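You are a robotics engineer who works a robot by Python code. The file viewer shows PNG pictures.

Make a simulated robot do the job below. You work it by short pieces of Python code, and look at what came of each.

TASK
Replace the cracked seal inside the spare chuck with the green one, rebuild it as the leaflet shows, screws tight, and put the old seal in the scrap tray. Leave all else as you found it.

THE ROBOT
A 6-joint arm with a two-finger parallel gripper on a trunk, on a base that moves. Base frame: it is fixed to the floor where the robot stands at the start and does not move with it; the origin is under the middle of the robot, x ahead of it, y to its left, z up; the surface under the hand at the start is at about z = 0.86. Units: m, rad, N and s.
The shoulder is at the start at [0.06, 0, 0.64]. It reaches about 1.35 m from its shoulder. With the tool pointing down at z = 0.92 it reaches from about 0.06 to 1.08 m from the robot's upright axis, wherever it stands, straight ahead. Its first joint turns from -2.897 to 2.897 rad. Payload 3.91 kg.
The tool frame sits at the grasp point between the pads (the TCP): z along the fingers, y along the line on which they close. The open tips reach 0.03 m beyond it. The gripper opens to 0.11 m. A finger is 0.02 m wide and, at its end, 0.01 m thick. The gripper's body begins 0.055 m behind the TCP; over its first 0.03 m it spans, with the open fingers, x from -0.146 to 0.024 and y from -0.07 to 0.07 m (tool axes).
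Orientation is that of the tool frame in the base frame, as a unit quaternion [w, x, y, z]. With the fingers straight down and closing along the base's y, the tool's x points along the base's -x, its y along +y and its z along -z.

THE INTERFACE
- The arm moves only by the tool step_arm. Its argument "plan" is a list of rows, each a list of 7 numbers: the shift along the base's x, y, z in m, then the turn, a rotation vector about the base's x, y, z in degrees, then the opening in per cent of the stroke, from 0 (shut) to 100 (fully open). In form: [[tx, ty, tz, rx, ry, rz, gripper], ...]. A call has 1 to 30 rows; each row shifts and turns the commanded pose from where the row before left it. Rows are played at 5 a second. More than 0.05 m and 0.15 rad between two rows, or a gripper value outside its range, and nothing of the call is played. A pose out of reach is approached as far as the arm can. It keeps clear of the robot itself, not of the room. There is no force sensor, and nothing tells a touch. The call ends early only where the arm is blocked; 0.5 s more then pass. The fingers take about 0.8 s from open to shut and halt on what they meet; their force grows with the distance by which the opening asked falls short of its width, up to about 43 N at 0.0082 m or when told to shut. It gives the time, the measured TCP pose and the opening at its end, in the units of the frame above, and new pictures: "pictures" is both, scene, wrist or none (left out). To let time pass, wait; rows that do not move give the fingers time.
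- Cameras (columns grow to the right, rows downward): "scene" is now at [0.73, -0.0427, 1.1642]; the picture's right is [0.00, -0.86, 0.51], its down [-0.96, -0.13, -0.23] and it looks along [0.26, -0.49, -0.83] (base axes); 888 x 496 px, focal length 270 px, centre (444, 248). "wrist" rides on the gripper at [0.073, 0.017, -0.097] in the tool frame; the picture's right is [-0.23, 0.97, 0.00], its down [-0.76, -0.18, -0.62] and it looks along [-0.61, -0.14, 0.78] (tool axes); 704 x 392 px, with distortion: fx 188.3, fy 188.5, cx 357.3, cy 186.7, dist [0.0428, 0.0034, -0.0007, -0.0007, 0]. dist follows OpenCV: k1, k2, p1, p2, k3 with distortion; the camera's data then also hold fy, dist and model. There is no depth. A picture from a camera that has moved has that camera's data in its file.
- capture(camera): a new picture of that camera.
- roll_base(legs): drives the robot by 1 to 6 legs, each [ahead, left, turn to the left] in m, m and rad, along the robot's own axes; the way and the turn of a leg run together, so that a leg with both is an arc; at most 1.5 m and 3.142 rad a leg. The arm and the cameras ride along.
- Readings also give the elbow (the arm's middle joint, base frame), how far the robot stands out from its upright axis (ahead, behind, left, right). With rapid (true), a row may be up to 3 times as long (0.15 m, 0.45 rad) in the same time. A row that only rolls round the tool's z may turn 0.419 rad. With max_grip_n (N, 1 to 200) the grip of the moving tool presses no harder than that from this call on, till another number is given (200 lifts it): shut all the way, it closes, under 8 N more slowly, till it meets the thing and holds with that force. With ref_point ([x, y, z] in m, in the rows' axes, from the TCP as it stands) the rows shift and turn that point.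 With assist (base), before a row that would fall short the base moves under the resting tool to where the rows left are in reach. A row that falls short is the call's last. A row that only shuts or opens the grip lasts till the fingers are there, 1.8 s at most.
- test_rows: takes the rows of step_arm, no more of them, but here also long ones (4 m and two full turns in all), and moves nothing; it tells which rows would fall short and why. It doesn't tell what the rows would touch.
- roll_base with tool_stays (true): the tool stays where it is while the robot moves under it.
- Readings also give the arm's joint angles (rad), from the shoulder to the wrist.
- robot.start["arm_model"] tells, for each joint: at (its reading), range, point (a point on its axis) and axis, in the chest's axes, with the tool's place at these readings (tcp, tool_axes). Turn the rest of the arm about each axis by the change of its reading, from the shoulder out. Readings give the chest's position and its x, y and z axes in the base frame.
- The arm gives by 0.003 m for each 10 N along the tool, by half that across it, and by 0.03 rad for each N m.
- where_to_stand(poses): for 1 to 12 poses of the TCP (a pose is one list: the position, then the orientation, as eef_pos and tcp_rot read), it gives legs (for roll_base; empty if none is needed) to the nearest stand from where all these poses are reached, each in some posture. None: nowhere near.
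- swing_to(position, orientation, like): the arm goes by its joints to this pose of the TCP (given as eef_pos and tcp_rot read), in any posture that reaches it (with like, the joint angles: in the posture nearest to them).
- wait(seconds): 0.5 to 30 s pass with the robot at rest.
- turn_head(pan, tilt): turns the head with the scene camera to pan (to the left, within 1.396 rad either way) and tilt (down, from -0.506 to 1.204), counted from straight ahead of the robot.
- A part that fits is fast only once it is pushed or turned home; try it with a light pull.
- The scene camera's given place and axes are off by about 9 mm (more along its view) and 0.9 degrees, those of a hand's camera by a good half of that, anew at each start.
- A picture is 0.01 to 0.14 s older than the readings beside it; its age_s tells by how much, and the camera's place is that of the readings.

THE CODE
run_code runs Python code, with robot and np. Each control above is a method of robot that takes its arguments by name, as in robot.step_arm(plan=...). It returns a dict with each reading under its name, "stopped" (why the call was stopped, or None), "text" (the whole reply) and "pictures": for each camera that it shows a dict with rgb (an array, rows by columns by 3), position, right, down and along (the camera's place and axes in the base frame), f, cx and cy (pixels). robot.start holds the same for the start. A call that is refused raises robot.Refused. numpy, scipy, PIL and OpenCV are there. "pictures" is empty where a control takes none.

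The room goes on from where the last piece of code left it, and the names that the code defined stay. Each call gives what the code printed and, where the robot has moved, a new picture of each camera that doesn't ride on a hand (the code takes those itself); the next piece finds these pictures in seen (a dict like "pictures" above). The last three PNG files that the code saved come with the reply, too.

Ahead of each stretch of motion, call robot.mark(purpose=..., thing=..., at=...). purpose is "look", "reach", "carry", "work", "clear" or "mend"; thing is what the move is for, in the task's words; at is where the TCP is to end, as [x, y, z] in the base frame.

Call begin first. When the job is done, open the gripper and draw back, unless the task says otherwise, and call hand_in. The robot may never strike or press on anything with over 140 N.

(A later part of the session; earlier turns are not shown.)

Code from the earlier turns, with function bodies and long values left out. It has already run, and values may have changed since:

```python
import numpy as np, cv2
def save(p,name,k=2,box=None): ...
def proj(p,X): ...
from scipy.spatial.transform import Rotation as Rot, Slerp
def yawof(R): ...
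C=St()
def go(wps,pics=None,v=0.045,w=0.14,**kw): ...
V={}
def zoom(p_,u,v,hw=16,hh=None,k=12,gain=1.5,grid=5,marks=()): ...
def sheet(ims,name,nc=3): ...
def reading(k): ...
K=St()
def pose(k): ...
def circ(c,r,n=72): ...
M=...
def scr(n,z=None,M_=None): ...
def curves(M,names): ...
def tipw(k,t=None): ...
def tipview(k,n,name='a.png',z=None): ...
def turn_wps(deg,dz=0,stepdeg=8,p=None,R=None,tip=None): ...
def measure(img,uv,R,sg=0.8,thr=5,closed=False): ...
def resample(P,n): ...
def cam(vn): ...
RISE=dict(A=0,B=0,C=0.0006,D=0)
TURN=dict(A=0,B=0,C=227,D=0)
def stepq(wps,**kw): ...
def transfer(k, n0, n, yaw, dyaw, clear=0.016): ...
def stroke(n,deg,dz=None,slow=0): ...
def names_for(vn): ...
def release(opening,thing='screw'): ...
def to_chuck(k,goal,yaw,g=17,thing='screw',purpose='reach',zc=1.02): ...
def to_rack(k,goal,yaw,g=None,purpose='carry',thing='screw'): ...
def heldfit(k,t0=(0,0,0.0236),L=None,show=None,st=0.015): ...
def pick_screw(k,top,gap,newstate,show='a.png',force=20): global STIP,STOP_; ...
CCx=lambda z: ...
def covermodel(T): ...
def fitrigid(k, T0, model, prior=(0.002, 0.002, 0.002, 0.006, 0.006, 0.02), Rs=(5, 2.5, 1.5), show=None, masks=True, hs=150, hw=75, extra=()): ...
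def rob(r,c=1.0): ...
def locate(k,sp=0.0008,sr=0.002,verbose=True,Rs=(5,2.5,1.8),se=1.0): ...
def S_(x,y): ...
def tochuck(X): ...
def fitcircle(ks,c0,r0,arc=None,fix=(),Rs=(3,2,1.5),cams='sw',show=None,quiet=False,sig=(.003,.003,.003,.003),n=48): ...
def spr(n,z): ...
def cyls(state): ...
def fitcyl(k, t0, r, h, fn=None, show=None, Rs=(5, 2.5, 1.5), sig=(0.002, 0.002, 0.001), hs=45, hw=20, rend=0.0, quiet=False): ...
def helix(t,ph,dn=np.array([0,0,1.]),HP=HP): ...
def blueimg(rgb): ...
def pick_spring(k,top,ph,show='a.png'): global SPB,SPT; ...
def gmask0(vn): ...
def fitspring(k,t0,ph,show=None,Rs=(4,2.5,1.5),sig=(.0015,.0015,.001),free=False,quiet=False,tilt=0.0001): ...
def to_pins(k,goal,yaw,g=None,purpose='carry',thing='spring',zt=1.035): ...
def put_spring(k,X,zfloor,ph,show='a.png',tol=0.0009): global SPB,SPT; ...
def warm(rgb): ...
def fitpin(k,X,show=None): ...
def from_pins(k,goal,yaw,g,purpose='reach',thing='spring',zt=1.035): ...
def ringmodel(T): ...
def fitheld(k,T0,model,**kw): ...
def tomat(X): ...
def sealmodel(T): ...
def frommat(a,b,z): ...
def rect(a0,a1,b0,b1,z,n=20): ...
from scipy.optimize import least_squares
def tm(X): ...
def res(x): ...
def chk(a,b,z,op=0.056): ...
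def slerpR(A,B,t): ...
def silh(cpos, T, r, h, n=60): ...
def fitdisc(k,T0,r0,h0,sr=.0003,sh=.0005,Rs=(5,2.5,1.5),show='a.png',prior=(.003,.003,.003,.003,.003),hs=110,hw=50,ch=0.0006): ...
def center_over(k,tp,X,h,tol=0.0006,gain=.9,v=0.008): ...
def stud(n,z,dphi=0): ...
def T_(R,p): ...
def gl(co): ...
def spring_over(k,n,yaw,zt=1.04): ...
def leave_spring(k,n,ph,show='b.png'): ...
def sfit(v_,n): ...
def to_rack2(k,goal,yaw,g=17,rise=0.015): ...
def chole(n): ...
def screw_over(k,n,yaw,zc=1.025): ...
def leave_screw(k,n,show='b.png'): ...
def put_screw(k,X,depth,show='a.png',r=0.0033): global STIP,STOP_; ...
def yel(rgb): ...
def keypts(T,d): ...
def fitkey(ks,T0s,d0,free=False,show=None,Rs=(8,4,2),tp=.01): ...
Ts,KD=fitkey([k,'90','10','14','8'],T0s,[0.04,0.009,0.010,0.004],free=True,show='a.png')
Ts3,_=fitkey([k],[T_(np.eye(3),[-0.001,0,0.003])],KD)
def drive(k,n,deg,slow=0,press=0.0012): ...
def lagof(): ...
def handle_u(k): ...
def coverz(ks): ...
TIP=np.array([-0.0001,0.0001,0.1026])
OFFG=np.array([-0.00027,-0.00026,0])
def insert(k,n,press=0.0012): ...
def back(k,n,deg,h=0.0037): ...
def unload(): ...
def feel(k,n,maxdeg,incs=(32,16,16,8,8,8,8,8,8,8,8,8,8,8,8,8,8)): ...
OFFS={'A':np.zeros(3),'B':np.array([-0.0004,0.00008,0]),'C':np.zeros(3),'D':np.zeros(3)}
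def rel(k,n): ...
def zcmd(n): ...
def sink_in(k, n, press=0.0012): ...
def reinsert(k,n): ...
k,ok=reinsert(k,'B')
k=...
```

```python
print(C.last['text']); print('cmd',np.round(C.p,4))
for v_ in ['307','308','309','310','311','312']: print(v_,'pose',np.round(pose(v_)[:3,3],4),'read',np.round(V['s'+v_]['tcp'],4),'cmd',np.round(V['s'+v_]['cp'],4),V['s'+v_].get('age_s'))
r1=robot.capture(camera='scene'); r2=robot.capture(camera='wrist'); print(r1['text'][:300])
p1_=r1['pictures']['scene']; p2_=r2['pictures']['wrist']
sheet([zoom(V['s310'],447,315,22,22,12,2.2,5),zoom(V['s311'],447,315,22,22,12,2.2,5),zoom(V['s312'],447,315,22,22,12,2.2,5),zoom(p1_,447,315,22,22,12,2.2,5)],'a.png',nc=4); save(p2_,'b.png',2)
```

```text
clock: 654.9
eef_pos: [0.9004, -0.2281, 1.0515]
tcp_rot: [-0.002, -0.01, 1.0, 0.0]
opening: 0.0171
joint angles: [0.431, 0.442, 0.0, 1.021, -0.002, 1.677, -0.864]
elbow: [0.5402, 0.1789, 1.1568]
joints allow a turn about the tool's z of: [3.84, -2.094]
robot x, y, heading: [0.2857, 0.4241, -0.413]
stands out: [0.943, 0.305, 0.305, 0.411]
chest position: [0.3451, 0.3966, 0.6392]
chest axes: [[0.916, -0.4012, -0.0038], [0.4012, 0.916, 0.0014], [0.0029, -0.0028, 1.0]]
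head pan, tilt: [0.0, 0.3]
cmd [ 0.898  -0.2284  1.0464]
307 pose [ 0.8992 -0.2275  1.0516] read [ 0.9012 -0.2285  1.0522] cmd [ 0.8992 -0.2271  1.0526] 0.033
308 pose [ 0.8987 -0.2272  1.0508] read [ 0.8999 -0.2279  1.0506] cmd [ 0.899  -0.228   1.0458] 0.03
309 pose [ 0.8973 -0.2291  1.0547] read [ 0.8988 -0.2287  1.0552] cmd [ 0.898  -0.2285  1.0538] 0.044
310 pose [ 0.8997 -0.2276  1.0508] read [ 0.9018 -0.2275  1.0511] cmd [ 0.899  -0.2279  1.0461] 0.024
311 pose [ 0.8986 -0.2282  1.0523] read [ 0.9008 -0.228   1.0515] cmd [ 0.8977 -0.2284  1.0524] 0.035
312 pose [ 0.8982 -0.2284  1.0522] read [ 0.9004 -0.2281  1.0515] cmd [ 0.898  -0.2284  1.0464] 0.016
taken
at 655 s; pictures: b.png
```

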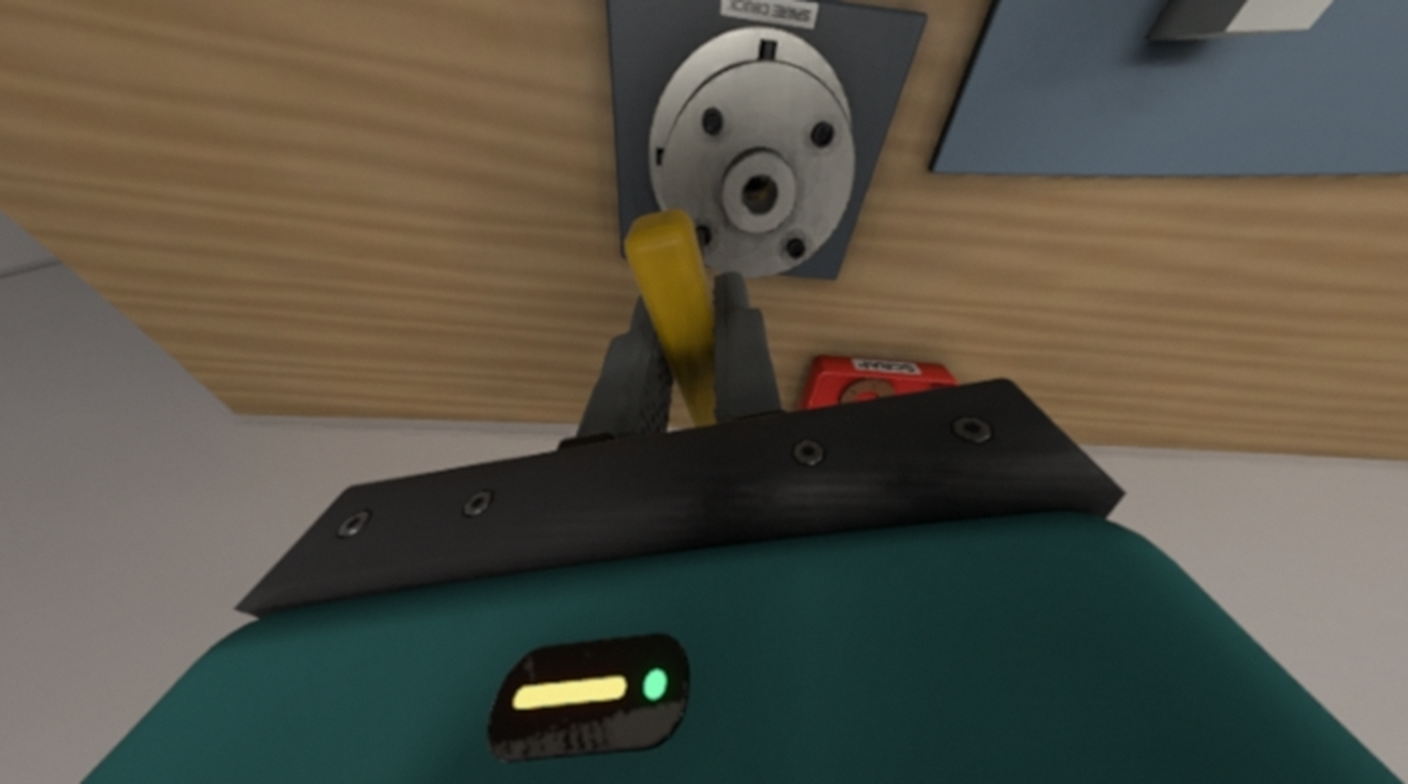

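```python
sheet([zoom(V['s310'],447,315,22,22,10,2.2,5),zoom(V['s311'],447,315,22,22,10,2.2,5),zoom(V['s312'],447,315,22,22,10,2.2,5),zoom(p1_,447,315,22,22,10,2.2,5)],'a.png',nc=2)
c=cam('s'+k); cv_=curves(M,names_for('s'+k)); zoom(V['s'+k],410,280,140,130,4,1.5,0,[proj(c,np.vstack(list(cv_.values())))]).save('c.png')
for i in range(290,313): v_=str(i); print(v_,round(yawof(pose(v_)[:3,:3])),np.round((pose(v_)[:3,3]-reading(v_)[:3,3])*1000,1),np.round((pose(v_)[:3,3]-V['s'+v_]['tcp'])*1000,1),np.round(Rot.from_matrix(pose(v_)[:3,:3]@V['s'+v_]['cR'].T).as_rotvec()*1000,1))
```

```text
290 -57 [0.  0.1 0.3] [-0.1 -0.  -0.4] [ 0.3 -4.7 43.7]
291 -66 [-0.2 -0.   0.1] [-0.3 -0.  -0.3] [-0.4 -4.1 42.2]
292 118 [-1.1  0.3  0.1] [-2.3  0.5 -0.7] [-1.5  4.9  1.8]
293 118 [-1.1  0.5  0. ] [-0.8  0.6 -0.6] [-0.4  1.1  1.4]
294 -179 [-1.6  0.3 -0.2] [-1.4  0.1 -0.4] [-2.2  3.2 11.9]
295 119 [-1.3 -0.   0.2] [-1.3 -0.3  1.2] [-0.1  8.6  0.5]
296 119 [-1.3  0.3 -0.1] [-1.8  0.3 -0.6] [-4.2  6.   8.8]
297 -180 [-1.3  0.1 -0.4] [-1.8  0.1 -0.8] [-4.3  3.4 11.3]
298 119 [-1.1 -0.   0.3] [-1.3 -0.8  0.3] [0.7 3.2 3.3]
299 119 [-1.5 -0.1  0.2] [-2.2 -0.1 -0.1] [-2.5 -1.8  2.5]
300 -180 [-0.9  0.3  0.4] [-0.4  0.6 -0.1] [-3.7  2.8 10.8]
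301 119 [-1.5  0.1 -0. ] [-1.8 -0.6  0.3] [0.1 4.7 6.3]
302 119 [-1.1 -0.2 -0.1] [-0.7 -0.1 -0.2] [3.5 4.2 9.3]
303 -180 [-1.2  0.2 -0.2] [-1.4  0.5 -0.1] [-3.8  2.4 10.2]
304 119 [-1.5 -0.3  0.2] [-1.3 -0.9  0.1] [-6.2  3.6  3.6]
305 119 [-0.8  0.3  0.3] [-1.6  0.1  0.9] [-1.9  9.3 13.8]
306 -179 [-1.4  0.1 -0.1] [-1.8  0.3  0.3] [-2.1  0.3 29.2]
307 1 [-1.1  0.3 -0.4] [-2.   1.  -0.6] [ 4.6 -0.7  6.5]
308 1 [-1.3 -0.1  0.1] [-1.2  0.7  0.2] [  1.  -10.9   4.4]
309 1 [-0.9 -0.5  0.2] [-1.5 -0.4 -0.5] [ 4.6  3.8 11.4]
310 1 [-1.3 -0.1  0. ] [-2.1 -0.1 -0.3] [ 3.9 -1.8 12.7]
311 1 [-1.5 -0.1  0.3] [-2.2 -0.2  0.8] [ 5.   4.4 12.1]
312 1 [-1.2  0.   0.7] [-2.2 -0.3  0.7] [ 0.1  3.9 12.6]
at 655 s; pictures: a.png, c.png
```

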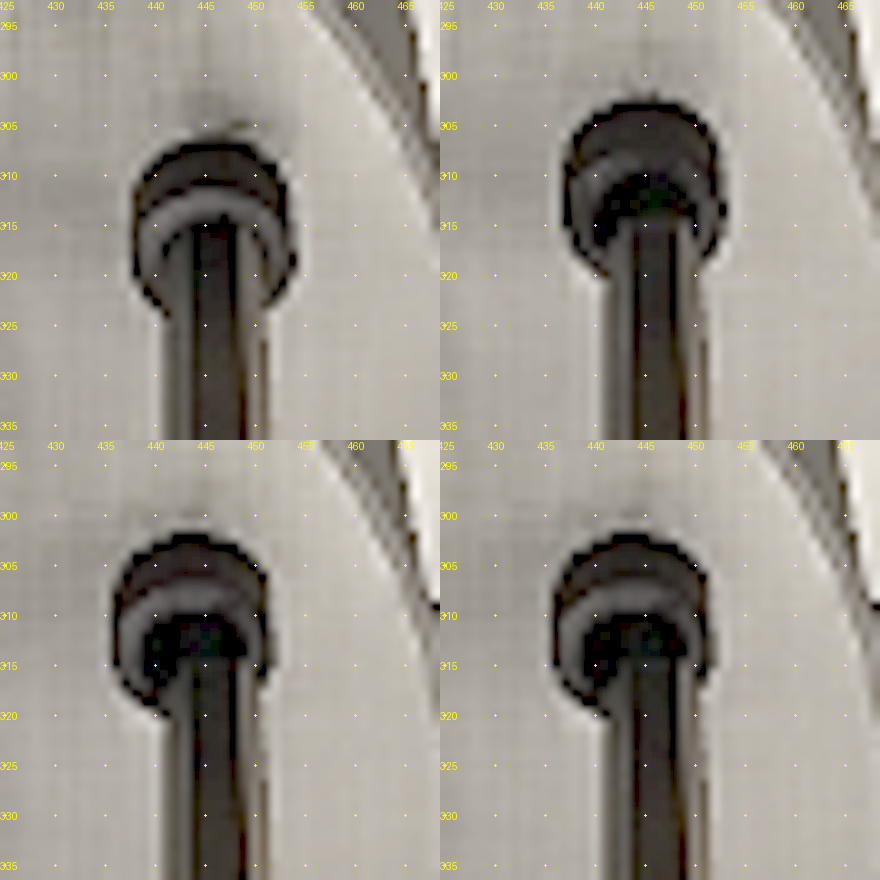

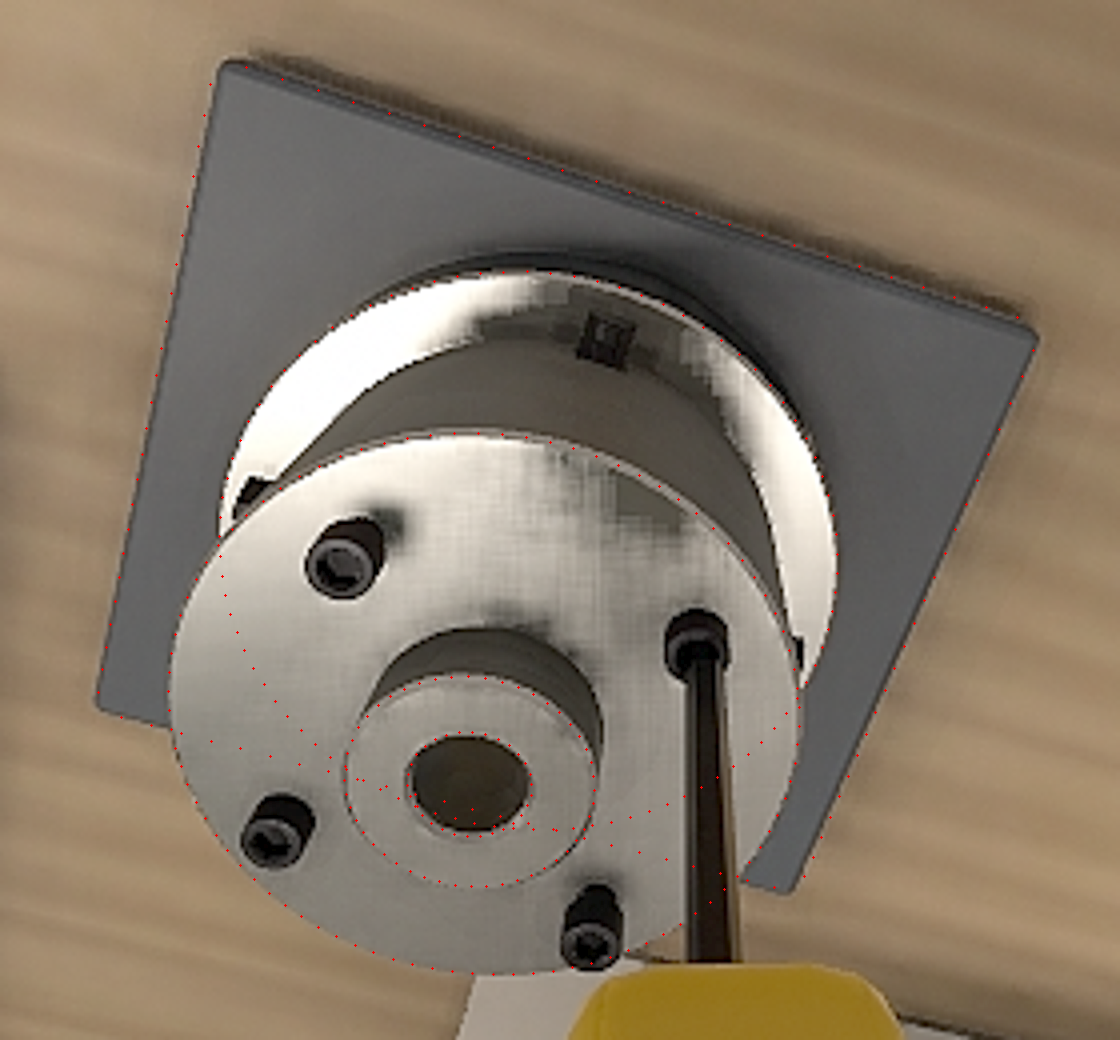

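```python
def headxy(v_,n,rise):
    c=cam('s'+v_); zt=0.9474+rise; x0=(scr(n)+OFFG)[:2]; x=x0.copy()
    pts=lambda x: np.vstack([circ([*x,zt],.0047,36),circ([*x,zt-0.0055],.0047,36)])
    ut=proj(c,tipw(v_))
    for R in (3,2,1.5):
        uv=proj(c,pts(x)); hull=cv2.convexHull(uv.astype(np.float32))[:,0]; hull=resample(np.vstack([hull,hull[:1]]),48)
        I,U,nn=measure(V['s'+v_]['rgb'],hull,R,0.7,8); nn=nn*np.sign(((U-uv.mean(0))*nn).sum(1))[:,None]
        ok=(nn[:,1]<0.25)&((nn[:,1]>-0.9)|(rise<0.002)); U,nn=U[ok],nn[ok]
        f=lambda x: np.concatenate([((proj(c,pts(x))@nn.T).max(0)-(U*nn).sum(1))/.3,(x-x0)/.003])
        x=least_squares(f,x,loss='cauchy',x_scale=.001).x
    return x
def direct(v_,n,rise):
    x=headxy(v_,n,rise); d=tipw(v_)[:2]-x; y=np.radians(yawof(pose(v_)[:3,:3])); h=np.array([np.cos(y),np.sin(y)]); l=np.array([-h[1],h[0]])
    return x,d,np.array([d@h,d@l])
for v_,n,rs in [('264','C',.0014),('265','C',.0008),('268','C',.0008),('269','C',.0002),('270','C',.0002),('271','C',.0002),('273','C',.0002),('274','C',.0002),('275','C',.0002),('279','C',0),('283','C',0),('287','C',0),('302','B',.0016),('303','B',.0008),('305','B',.0008),('306','B',0),('307','B',0),('308','B',0),('309','B',0),('310','B',0),('311','B',0),('312','B',0)]:
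    x,d,hl=direct(v_,n,rs); print(v_,n,'yaw %4.0f'%yawof(pose(v_)[:3,:3]),'head-model',np.round((x-scr(n)[:2])*1000,2),'tip-head',np.round(d*1000,2),'fwd/left',np.round(hl*1000,2),'z %.2f'%(rel(v_,n)[2]*1000),np.round(np.array(K.head[v_])*1000,2))
```

```text
264 C yaw  120 head-model [-0.27 -0.16] tip-head [-0.09 -0.26] fwd/left [-0.18  0.21] z -1.13 [0.65 0.79]
265 C yaw -120 head-model [-0.45 -0.35] tip-head [ 0.22 -0.11] fwd/left [-0.01  0.25] z -1.47 [-1.01  0.17]
268 C yaw  120 head-model [-0.31 -0.13] tip-head [-0.09 -0.27] fwd/left [-0.19  0.21] z -1.77 [0.66 0.79]
269 C yaw -120 head-model [-0.47 -0.37] tip-head [ 0.26 -0.11] fwd/left [-0.04  0.28] z -2.20 [-1.01  0.16]
270 C yaw   60 head-model [-0.2   0.09] tip-head [-0.19  0.85] fwd/left [0.64 0.59] z 1.85 [ 1.01 -0.17]
271 C yaw   60 head-model [-0.19 -0.01] tip-head [1.15 0.38] fwd/left [ 0.9  -0.82] z 1.10 [ 1.01 -0.16]
273 C yaw   60 head-model [-0.17  0.1 ] tip-head [0.43 0.94] fwd/left [1.03 0.09] z 1.09 [ 1.01 -0.16]
274 C yaw   60 head-model [-0.23  0.04] tip-head [-0.26 -0.57] fwd/left [-0.63 -0.06] z 2.45 [ 1.01 -0.16]
275 C yaw   60 head-model [-0.29  0.09] tip-head [-0.26 -0.19] fwd/left [-0.29  0.13] z -2.39 [ 1.01 -0.16]
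279 C yaw   29 head-model [-0.19  0.03] tip-head [-0.18  0.06] fwd/left [-0.13  0.14] z -2.48 [ 0.78 -0.67]
283 C yaw   -3 head-model [-0.03 -0.24] tip-head [-0.11  0.15] fwd/left [-0.12  0.15] z -2.48 [ 0.31 -0.98]
287 C yaw  -34 head-model [ 0.05 -0.22] tip-head [0.26 0.14] fwd/left [0.14 0.26] z -2.19 [-0.24 -1.  ]
302 B yaw  119 head-model [-0.74  0.02] tip-head [-0.14 -0.27] fwd/left [-0.17  0.25] z -0.68 [0.67 0.78]
303 B yaw -180 head-model [-0.74  0.14] tip-head [ 0.3  -0.33] fwd/left [-0.3   0.33] z -1.61 [-0.36  0.96]
305 B yaw  119 head-model [-0.81  0.11] tip-head [-0.05 -0.41] fwd/left [-0.33  0.24] z -1.54 [0.66 0.78]
306 B yaw -179 head-model [-0.73  0.06] tip-head [ 0.3  -0.39] fwd/left [-0.29  0.39] z -2.35 [-0.38  0.95]
307 B yaw    1 head-model [-0.33 -0.03] tip-head [0.39 0.5 ] fwd/left [0.4 0.5] z 2.07 [ 0.37 -0.95]
308 B yaw    1 head-model [-0.32  0.13] tip-head [0.87 0.26] fwd/left [0.87 0.25] z 1.32 [ 0.37 -0.96]
309 B yaw    1 head-model [-0.42  0.07] tip-head [-1.93 -1.2 ] fwd/left [-1.95 -1.16] z 5.17 [ 0.38 -0.95]
310 B yaw    1 head-model [-0.21  0.08] tip-head [0.89 0.26] fwd/left [0.9  0.24] z 1.30 [ 0.38 -0.95]
311 B yaw    1 head-model [-0.25  0.04] tip-head [-0.85 -0.23] fwd/left [-0.86 -0.21] z 2.79 [ 0.38 -0.95]
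312 B yaw    1 head-model [-0.22  0.06] tip-head [-1.27 -0.92] fwd/left [-1.29 -0.89] z 2.68 [ 0.38 -0.95]
at 655 s; pictures: none, as the robot has not moved
```

```python
def cmdrel(n): return C.p+C.R@TIP-scr(n)-OFFG-OFFS[n]
def dstate(k,n):
    x,d,hl=direct(k,n,max(0,RISE[n]-0.0002)); y=np.radians(yawof(pose(k)[:3,:3])); h=np.array([np.cos(y),np.sin(y)]); l=np.array([-h[1],h[0]])
    e=d-(-0.0002*h+0.00023*l); z=rel(k,n)[2]; print(' ',k,n,'off centre',np.round(e*1000,2),'z %.2f'%(z*1000),'cmd',np.round(cmdrel(n)*1000,2)); return np.array([*e,z])
robot.mark(purpose='mend',thing='screw',at=(scr('B')+[0,0,0.1]).tolist())
p1=C.p+np.array([0.0002,0.0004,0.0003])-cmdrel('B')
k=stepq([(p1,None,None)]+turn_wps(8,0,4,p=p1)+[(None,None,None),(None,None,None)]); e=dstate(k,'B')
```

```text
313 B off centre [ 0.88 -0.02] z 0.08 cmd [0.2 0.4 0.3]
at 656 s; pictures: scene
```

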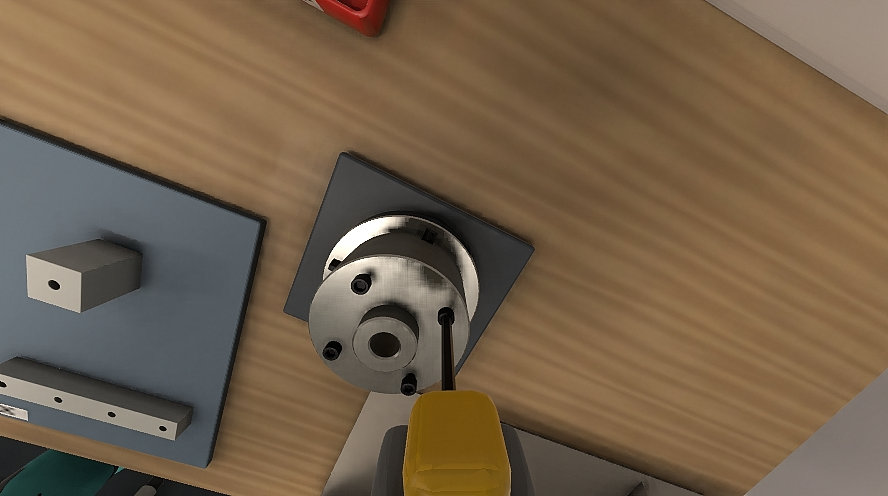

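```python
robot.mark(purpose='work',thing='screw',at=(scr('B')+[0,0,0.1]).tolist())
k=stepq([(C.p+[-0.0006,0,-0.0038],None,None,0.002),(None,None,None),(None,None,None)]); e=dstate(k,'B')
if e[2]<-0.0015: TURN['B']+=8; k,hit_=feel(k,'B',130)
```

```text
314 B off centre [0.88 0.13] z -0.88 cmd [-0.4  0.4 -3.5]
at 657 s; pictures: scene
```

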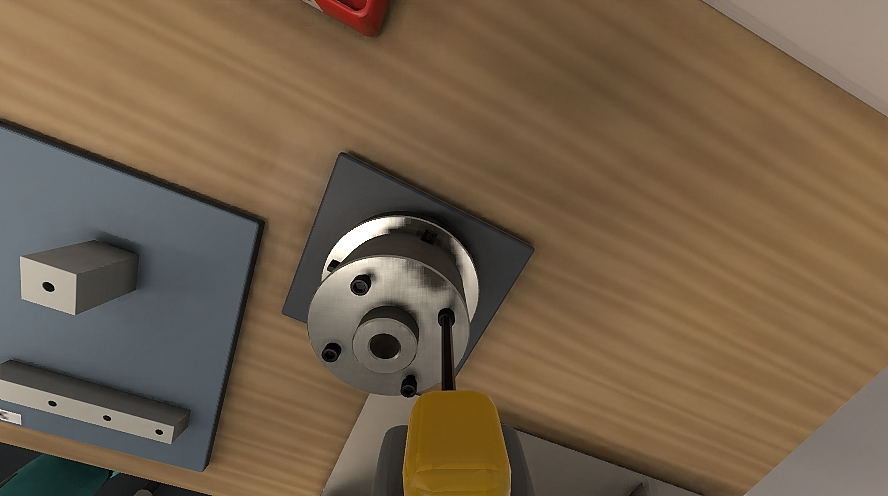

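```python
p1=C.p+[-0.0007,0,0]
k=stepq([(p1,None,None)]+turn_wps(-8,0,4,p=p1)+[(None,None,None),(None,None,None)]); e=dstate(k,'B'); print(handle_u(k),yawof(C.R)-yawof(pose(k)[:3,:3]))
if e[2]<-0.0018: k,hit_=feel(k,'B',130)
```

```text
315 B off centre [1.09 0.09] z -0.73 cmd [-1.1  0.4 -3.5]
-0.6521265473915037 -0.9388442998230697
at 658 s; pictures: scene
```

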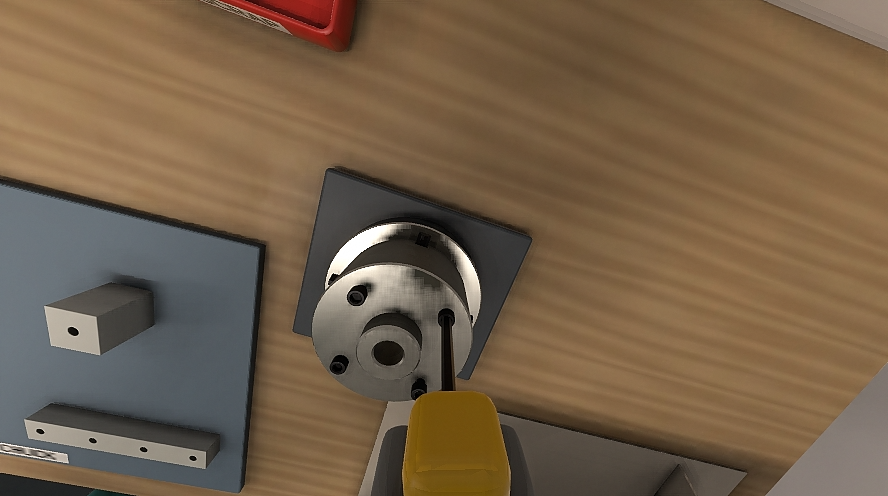

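```python
fitkey(['282','283','306','307','310','312','315'],[Ts3[0]]*7,KD)
sheet([zoom(V['s'+v_],455,420,70,50,4,1.5,10) for v_ in ['283','307','315']]+[zoom(V['w'+v_],340,135,28,20,10,1.5,5) for v_ in ['283','307','315']]+[zoom(V['s'+v_],447,316,14,10,20,2.2,5) for v_ in ['283','307','315']],'a.png')
for v_ in ['283','305','306','308','310','312','313','314','315']: print(v_,np.round(pose(v_)[:3,3],4),np.round(reading(v_)[:3,3],4),np.round(V['s'+v_]['tcp'],4))
```

```text
key 282 [-1.5  -0.1   3.01] rot [-9.5 -5.1 -8.1] world [ 0.8669 -0.1642  1.0439]
  key 283 [-1.35  0.06  2.84] rot [-17.5   4.   -6.1] world [ 0.8667 -0.1643  1.0442]
  key 306 [-1.23  0.03  2.73] rot [-19.9   4.9  -6. ] world [ 0.8978 -0.2275  1.0444]
  key 307 [-1.21 -0.21  4.52] rot [25.6 -0.8 -9.2] world [ 0.9004 -0.2277  1.0471]
  key 310 [-1.16  0.04  4.59] rot [-11.5  -2.2  -2.7] world [ 0.9009 -0.2275  1.0462]
  key 312 [-1.52 -0.05  4.08] rot [-6.2  1.8 -5.8] world [ 0.8997 -0.2284  1.0481]
  key 315 [-1.21  0.13  4.53] rot [15.  -1.7  1.3] world [ 0.8999 -0.227   1.0443]
  dims [40.76  8.84  8.56  5.4 ] med 0.61
283 [ 0.8654 -0.1644  1.047 ] [ 0.8656 -0.1646  1.0472] [ 0.8656 -0.1647  1.047 ]
305 [ 0.8996 -0.2276  1.048 ] [ 0.9004 -0.2279  1.0476] [ 0.9012 -0.2277  1.0471]
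306 [ 0.899  -0.2274  1.0472] [ 0.9005 -0.2275  1.0472] [ 0.9008 -0.2277  1.0469]
308 [ 0.8987 -0.2272  1.0508] [ 0.9    -0.2271  1.0507] [ 0.8999 -0.2279  1.0506]
310 [ 0.8997 -0.2276  1.0508] [ 0.901  -0.2274  1.0508] [ 0.9018 -0.2275  1.0511]
312 [ 0.8982 -0.2284  1.0522] [ 0.8994 -0.2284  1.0515] [ 0.9004 -0.2281  1.0515]
313 [ 0.8997 -0.2276  1.0496] [ 0.9014 -0.228   1.0496] [ 0.9025 -0.2286  1.0493]
314 [ 0.899  -0.2268  1.0486] [ 0.9001 -0.227   1.049 ] [ 0.9001 -0.2272  1.0494]
315 [ 0.8987 -0.2271  1.0488] [ 0.8995 -0.2275  1.0489] [ 0.8997 -0.2274  1.0494]
at 658 s; pictures: a.png
```

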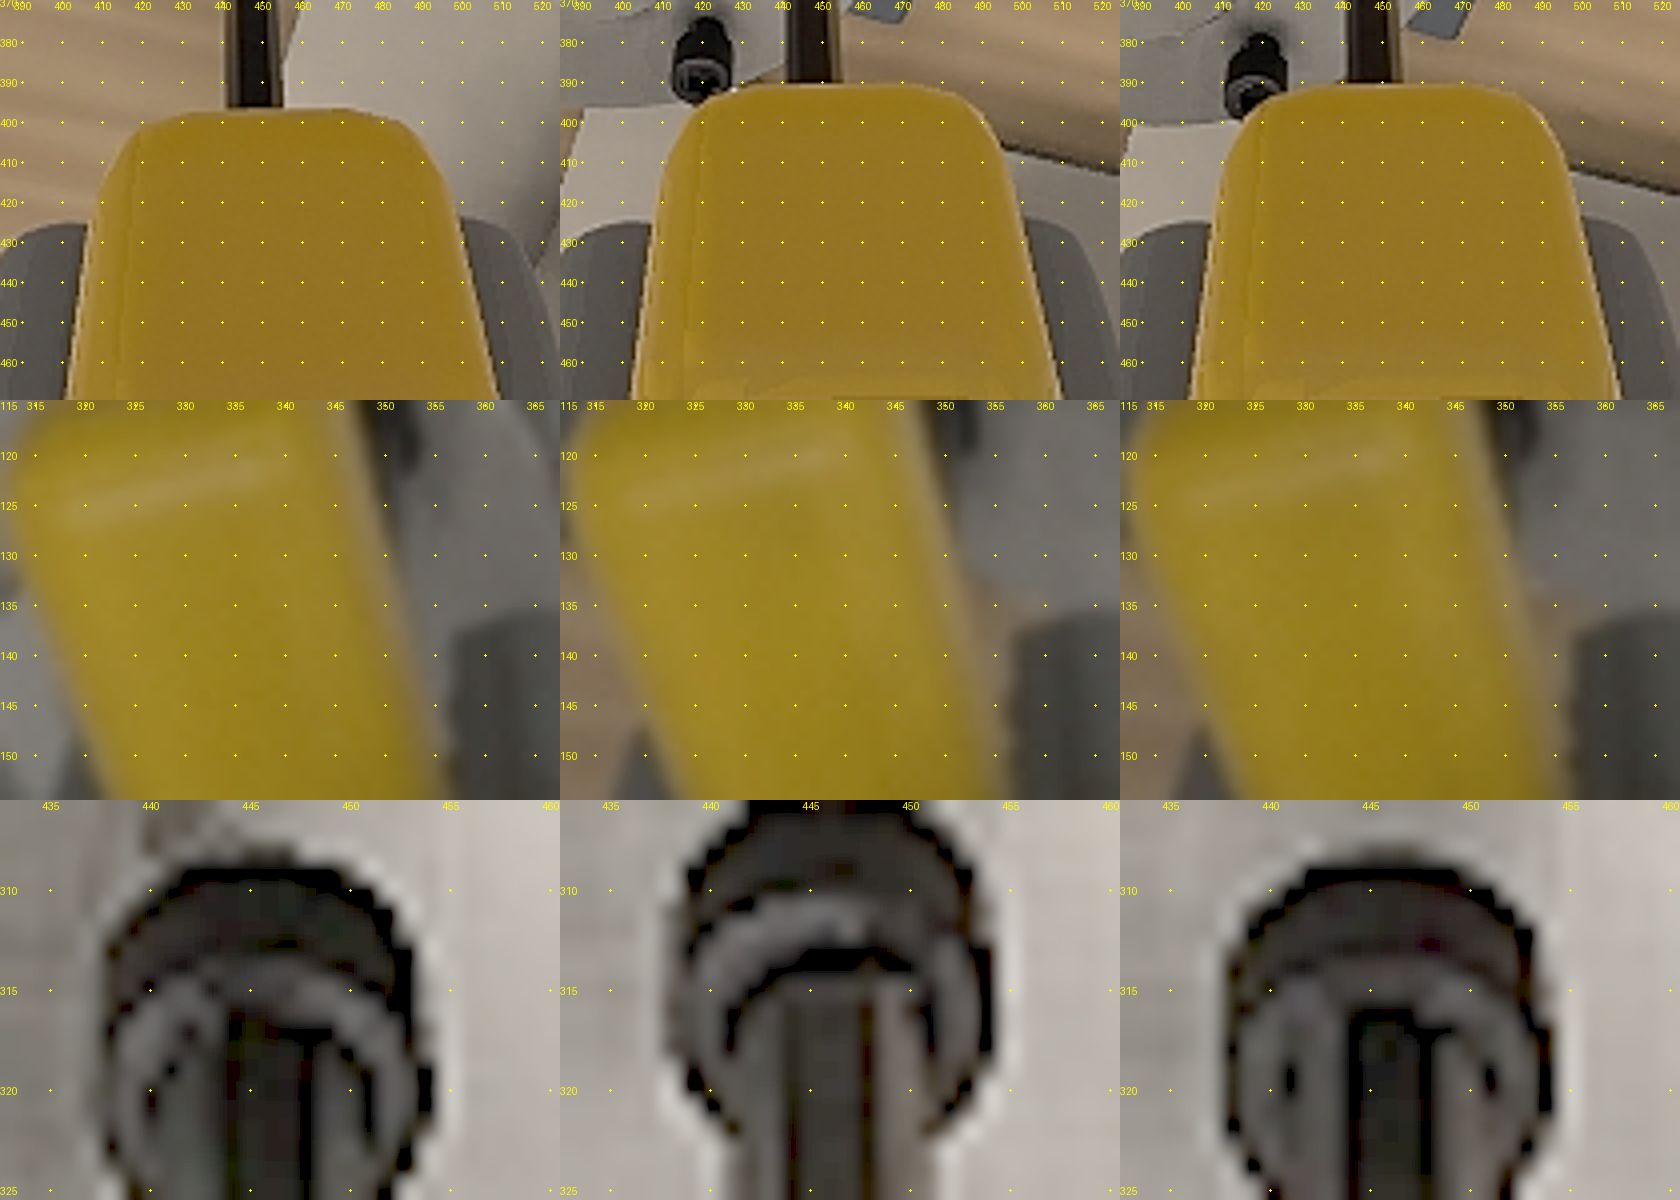

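```python
TIP=np.array([0.0010,0.0001,0.1042]); dstate(k,'B')
go([(C.p+np.array([0.0,0.0002,-0.0036])-cmdrel('B'),None,None)])
k,hit_=feel(k,'B',130)
```

```text
315 B off centre [0.   0.06] z -2.34 cmd [-2.2   0.39 -5.1 ]
t 659.0 pos [0.9004, -0.2276, 1.0494] err [ 0.7 -0.1  1.9] yaw 1.49 zax [-1.e-04  6.e-03 -1.e+00] open 0.0171 q [0.431, 0.438, 0.0, 1.031, 0.003, 1.669, -0.869] stopped None
   316 turn -1526 q7 lag 1.00 yaw lag 2.12 dopen 0.1 handle du -2.75 [ 0.75  0.38 -2.06] None
   317 turn -1542 q7 lag 1.30 yaw lag 2.52 dopen 0.2 handle du -4.36 [ 0.71  0.52 -2.39] None
   318 turn -1558 q7 lag 1.83 yaw lag 2.93 dopen 0.1 handle du -6.25 [ 0.7   0.57 -2.5 ] None
at 662 s; pictures: scene
```

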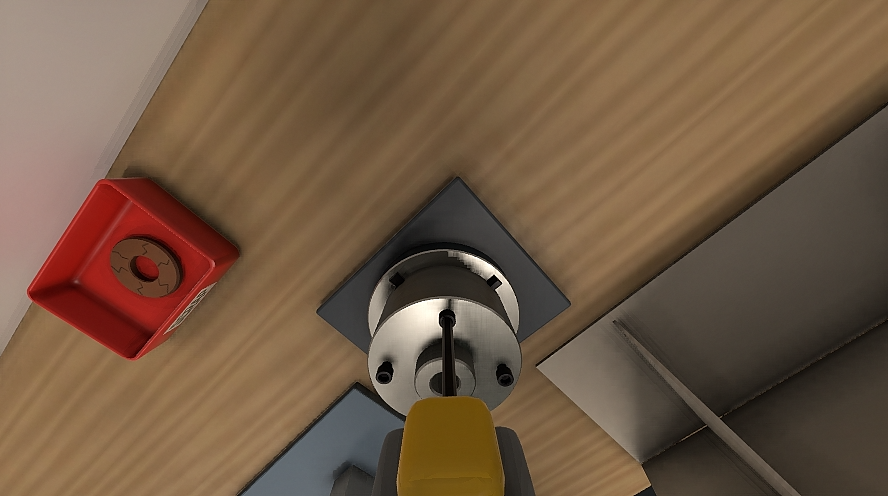

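```python
def unload(deg=7):
    go(turn_wps(deg,0,8)+[(None,None,None)])
robot.mark(purpose='clear',thing='screw',at=(C.p+[0,0,0.018]).tolist()); unload(); RISE['B']=0
k=transfer(k,'B','A',None,120-yawof(C.R),clear=0.017)
tipview(k,'A','a.png',z=0.951); fitkey([k,'315'],[T_(np.eye(3),[-.0012,0,.0045])]*2,KD); e=dstate(k,'A')
```

```text
t 662.6 pos [0.9008, -0.2273, 1.0486] err [1.7 1.  1.3] yaw -56.21 zax [ 1.0e-04  4.5e-03 -1.0e+00] open 0.0172 q [0.431, 0.44, 0.0, 1.03, 0.003, 1.67, 0.136] stopped None
  319 over A [0.49 0.02 6.55] yaw 120.4 [0.891, 0.305, 0.305, 0.379] [0.374, 0.387, 0.0, 1.091, -0.003, 1.66, -2.887]
tip-screw [ 0.22 -0.24  6.55] yaw 120.42
  key 319 [-0.65  0.37  4.64] rot [-17.7   1.5  -1.8] world [ 0.9142 -0.1775  1.053 ]
  key 315 [-1.33  0.57  4.38] rot [-12.3   0.1  14. ] world [ 0.9    -0.2265  1.0444]
  dims [40.76  8.84  8.56  5.4 ] med 0.62
  319 A off centre [0.73 0.3 ] z 6.55 cmd [0.98 0.09 6.55]
at 666 s; pictures: scene, a.png
```

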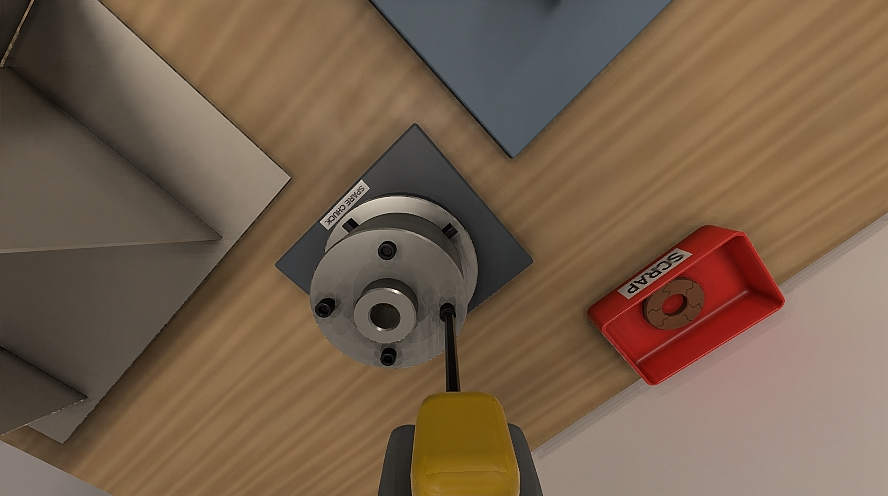

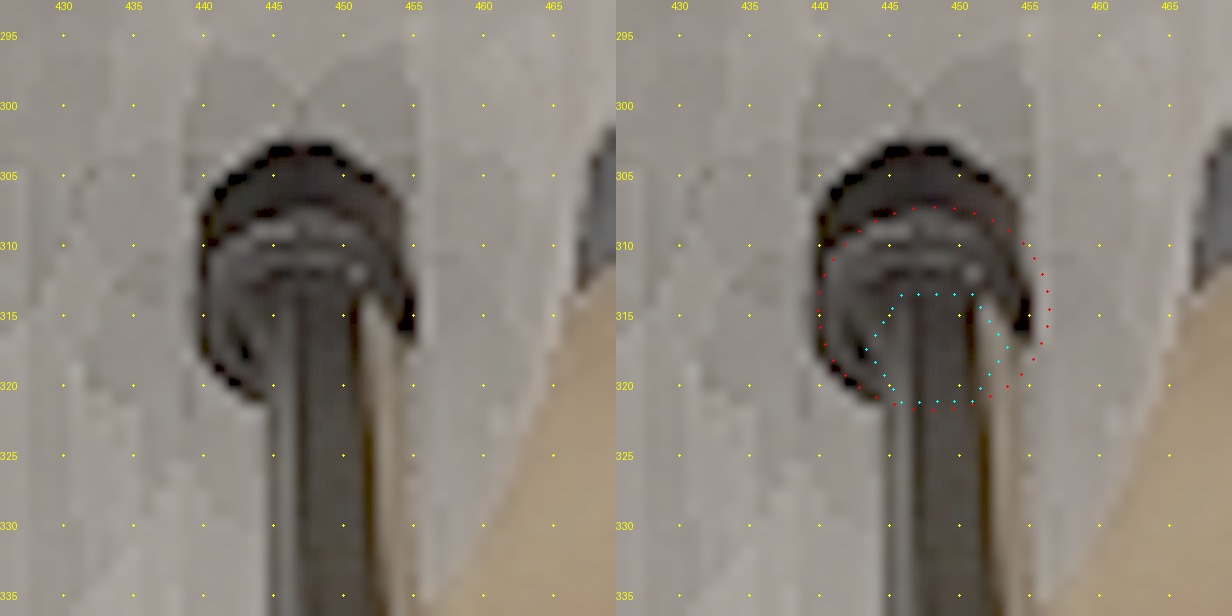

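```python
TIP=np.array([0.0010,-0.0001,0.1042]); OFFS['A']=np.array([-0.0003,-0.0001,0])
robot.mark(purpose='work',thing='screw',at=(scr('A')+[0,0,0.1]).tolist())
k,ok=drive(k,'A',300,slow=16)
if ok:
    dstate(k,'A')
    for i,dg in enumerate((300,300,300,180)):
        k=back(k,'A',300); k,ok=drive(k,'A',dg)
        if not ok: break
dstate(k,'A')
```

```text
320 insert A [ 0.3  -0.54  3.55] depth 0.55 press 3.35
not in
  320 A off centre [ 0.32 -0.34] z 3.55 cmd [0.78 0.13 0.2 ]
at 667 s; pictures: scene
```

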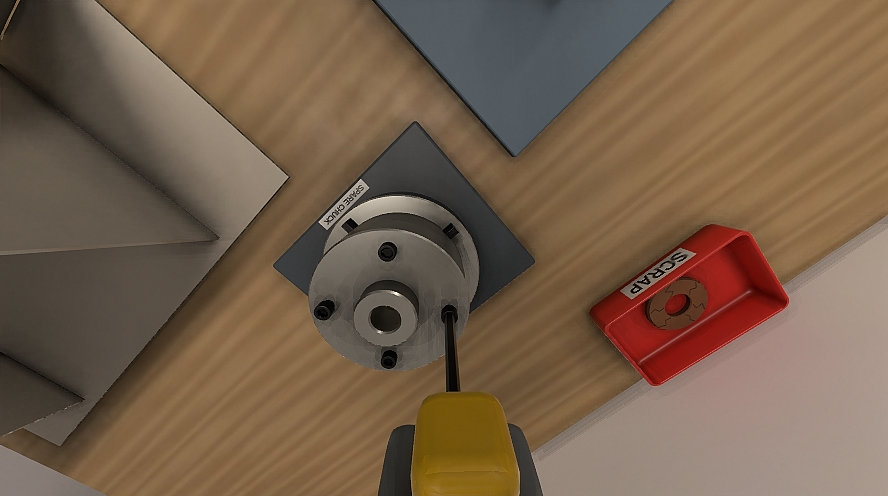

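```python
def seek(k,n,sign=-1,inc=15,tries=4):
    tot=0
    for i in range(tries):
        k=stepq(turn_wps(sign*inc,0,7.6)+[(None,None,None)]); tot+=inc; e=dstate(k,n)
        if RISE[n]-e[2]>0.0016: return k,True,tot
    return k,False,tot
k,ok,tot=seek(k,'A'); print(ok,tot)
```

```text
321 A off centre [ 0.28 -0.5 ] z 1.45 cmd [0.78 0.13 0.2 ]
True 15
at 668 s; pictures: scene
```

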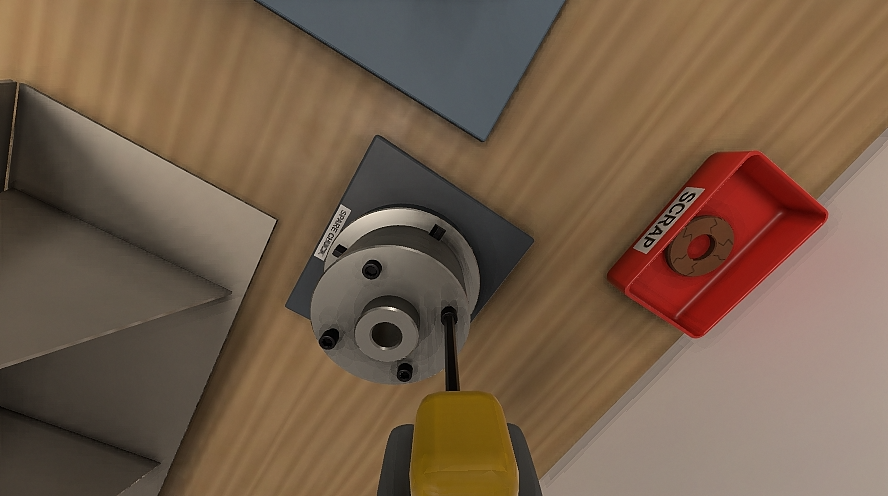

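```python
def drive(k,n,deg,slow=0,press=0.0012):
    k,ok=insert(k,n,press)
    if not ok:
        e=dstate(k,n)
        if e[2]<RISE[n]+0.0002:
            k,ok,tot=seek(k,n); deg-=tot
        if not ok: print('not in'); return k,False
    k,z=stroke(n,-deg,slow=slow); RISE[n]=z; return k,not C.last['stopped']
k,z=stroke('A',-285,slow=16); RISE['A']=z; dstate(k,'A')
for i,dg in enumerate((300,300,300,180)):
    k=back(k,'A',300); k,ok=drive(k,'A',dg)
    if not ok: break
dstate(k,'A'); print(yawof(C.R))
```

```text
322 stroke A total -285 [ 1.03 -0.36  0.72] rise 3.27 press 1.30 yaw lag -0.60 open 0.0172 q7 2.342
  322 A off centre [0.43 0.02] z 0.72 cmd [ 0.78  0.13 -0.59]
  323 hover [-0.53 -0.71  7.1 ]
  324 insert A [ 0.47 -0.75  0.48] depth 2.79 press 1.11
  325 stroke A total -585 [ 0.92 -0.26 -0.05] rise 2.50 press 1.41 yaw lag -0.89 open 0.0172 q7 2.339
  326 hover [-1.04  0.06  4.78]
  327 insert A [ 0.49 -0.74 -0.47] depth 2.97 press 0.92
  328 stroke A total -885 [ 0.98 -0.26 -0.97] rise 1.58 press 1.27 yaw lag -0.89 open 0.0172 q7 2.34
  329 hover [ 1.38 -0.12  3.31]
  trim [-0.01 -0.47  3.7 ]
  331 insert A [ 0.45 -0.71 -1.2 ] depth 2.79 press 1.10
  332 stroke A total -1185 [ 1.18 -0.32 -1.96] rise 0.59 press 1.17 yaw lag -0.90 open 0.0172 q7 2.339
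  333 hover [-0.76  0.75  2.77]
  334 insert A [ 0.41 -0.78 -2.08] depth 2.67 press 1.23
  335 stroke A total -1365 [ 0.54  0.32 -2.09] rise 0.46 press 1.73 yaw lag -0.79 open 0.0172 q7 0.246
  335 A off centre [-0.29  0.42] z -2.09 cmd [ 0.19  0.5  -3.81]
-60.00000000000054
at 704 s; pictures: scene
```

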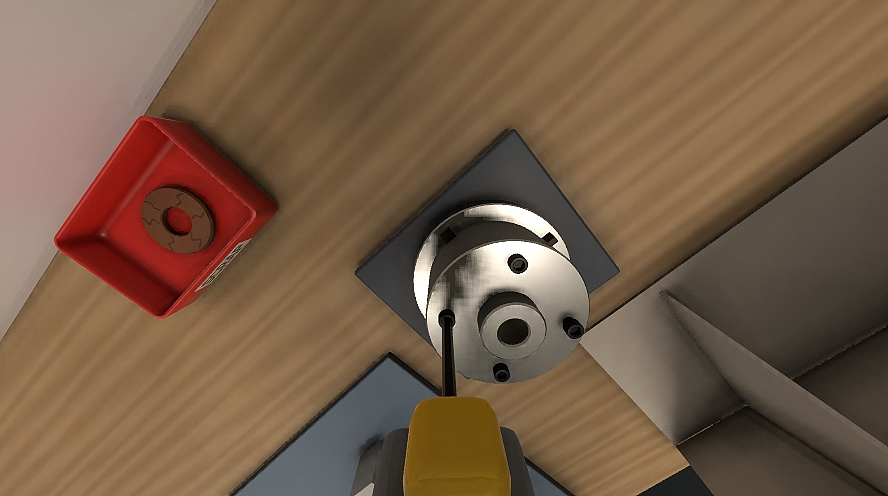

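```python
k=back(k,'A',180); k,ok=drive(k,'A',100)
if ok: print(handle_u(k)); k,hit_=feel(k,'A',190,incs=(40,24,16,8,8,8,8,8,8,8,8,8,8))
```

```text
336 hover [ 0.02 -0.32  2.75]
  337 insert A [0.36 0.76 1.08] depth -0.62 press 4.51
  337 A off centre [0.34 0.95] z 1.08 cmd [ 0.26 -0.44 -3.44]
not in
at 708 s; pictures: scene
```

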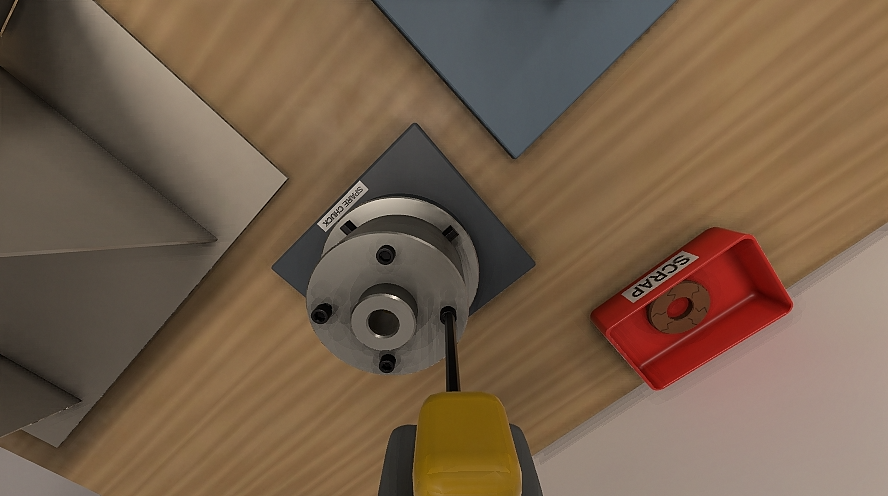

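```python
OFFS['A']=OFFS['A']+[0.0006,-0.0004,0]
def slide_in(k,n,want):
    robot.mark(purpose='mend',thing='screw',at=(scr(n)+[0,0,0.1]).tolist())
    e=rel(k,n); p1=C.p+np.array([*(want+(want-e[:2])*0.25),e[2]-0.0014])-cmdrel(n)
    k=stepq([(p1,None,None)]+turn_wps(-4,0,4,p=p1)+[(None,None,None),(None,None,None)]); e2=dstate(k,n); print(np.round(rel(k,n)*1000,2))
    robot.mark(purpose='work',thing='screw',at=(scr(n)+[0,0,0.1]).tolist())
    if e2[2]<e[2]-0.0005 or np.hypot(*(rel(k,n)[:2]-want))<0.0008:
        k=stepq([(C.p+np.array([*want,RISE[n]-0.0039])-cmdrel(n),None,None,0.002),(None,None,None),(None,None,None)]); e2=dstate(k,n)
    return k,RISE[n]-e2[2]>0.0016
RISE['A']=0.0003
k,ok=slide_in(k,'A',np.array([-0.00015,-0.00035])); print(ok)
```

```text
338 A off centre [ 0.34 -0.53] z -0.52 cmd [-0.13 -0.73 -0.32]
[-0.18 -0.47 -0.52]
  339 A off centre [ 0.34 -0.55] z -2.48 cmd [-0.15 -0.35 -3.6 ]
True
at 710 s; pictures: scene
```

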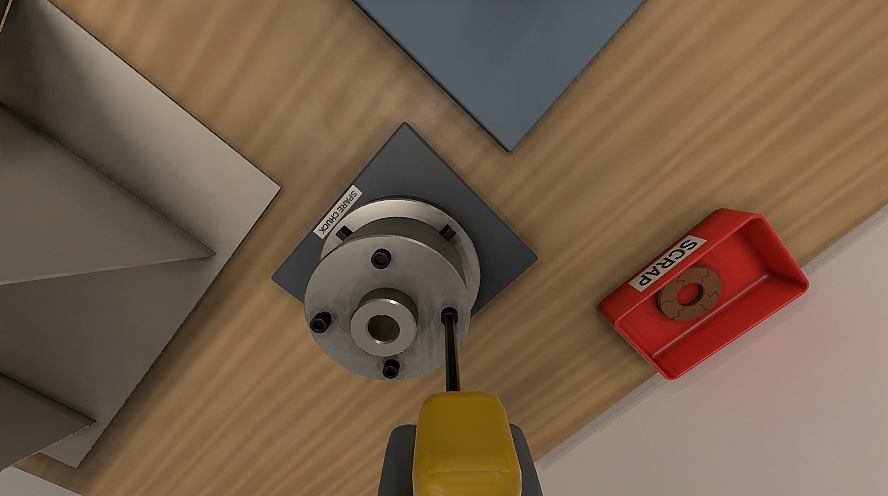

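```python
TURN['A']-=4; k,z=stroke('A',-96); print(handle_u(k))
k,hit_=feel(k,'A',190,incs=(40,24,16,8,8,8,8,8,8,8,8,8,8))
```

```text
340 stroke A total -1465 [-0.89  0.44 -2.56] rise -0.01 press 1.29 yaw lag -0.70 open 0.0172 q7 -1.145
-0.9899225624034216
   341 turn -1505 q7 lag 1.21 yaw lag 1.76 dopen 0.0 handle du -0.64 [-0.4   0.87 -2.31] None
   342 turn -1529 q7 lag 1.78 yaw lag 2.40 dopen -0.1 handle du -2.54 [-0.04  0.92 -2.34] None
   343 turn -1545 q7 lag 2.02 yaw lag 2.46 dopen 0.0 handle du -4.22 [-0.13  0.72 -2.3 ] None
   344 turn -1553 q7 lag 2.17 yaw lag 2.69 dopen 0.1 handle du -5.36 [-0.26  0.75 -2.39] None
at 715 s; pictures: scene
```

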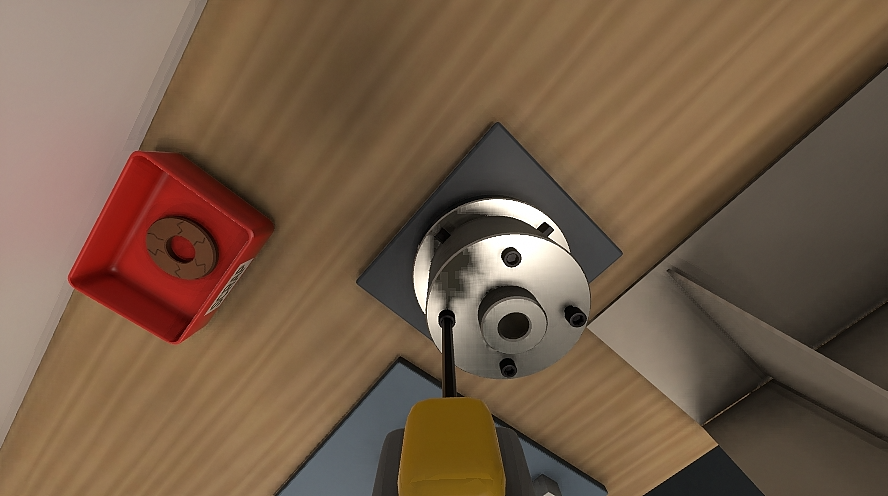

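```python
robot.mark(purpose='clear',thing='screw',at=(C.p+[0,0,0.018]).tolist()); unload(); RISE['A']=0
TIP=np.array([0.0005,-0.0004,0.1042])
k=transfer(k,'A','D',None,116.5-yawof(C.R),clear=0.017)
tipview(k,'D','a.png',z=0.951); fitkey([k],[T_(np.eye(3),[-.0012,0,.0045])],KD); print(direct(k,'D',0.0039)[0]-scr('D')[:2])
robot.mark(purpose='work',thing='screw',at=(scr('D')+[0,0,0.1]).tolist())
k,ok=drive(k,'D',240,slow=16); dstate(k,'D'); print(yawof(C.R))
```

```text
t 715.7 pos [0.9168, -0.1795, 1.0479] err [1.8 1.1 0.9] yaw -60.41 zax [-7.0e-04  2.7e-03 -1.0e+00] open 0.0169 q [0.375, 0.387, 0.0, 1.11, 0.002, 1.642, 0.265] stopped None
  345 over D [0.44 1.69 8.13] yaw 116.9 [0.839, 0.305, 0.305, 0.438] [0.461, 0.346, 0.0, 1.15, -0.002, 1.635, -2.913]
tip-screw [0.17 1.43 8.13] yaw 116.90
  key 345 [-0.52  0.2   4.32] rot [-3.5  9.8 -6.6] world [ 0.8497 -0.2096  1.0549]
  dims [40.76  8.84  8.56  5.4 ] med 0.47
[-0.00029471  0.00059781]
  trim [0.92 0.69 6.14]
  347 insert D [0.47 0.45 3.83] depth 0.27 press 3.63
  347 D off centre [ 0.57 -0.21] z 3.83 cmd [0.42 0.56 0.2 ]
  348 D off centre [ 0.37 -0.43] z 1.51 cmd [0.42 0.56 0.2 ]
  349 stroke D total -225 [0.42 1.36 0.87] rise 3.42 press 1.29 yaw lag -0.51 open 0.0169 q7 1.272
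  349 D off centre [-0.04  0.56] z 0.87 cmd [ 0.42  0.56 -0.43]
-123.49999999999984
at 724 s; pictures: scene, a.png
```

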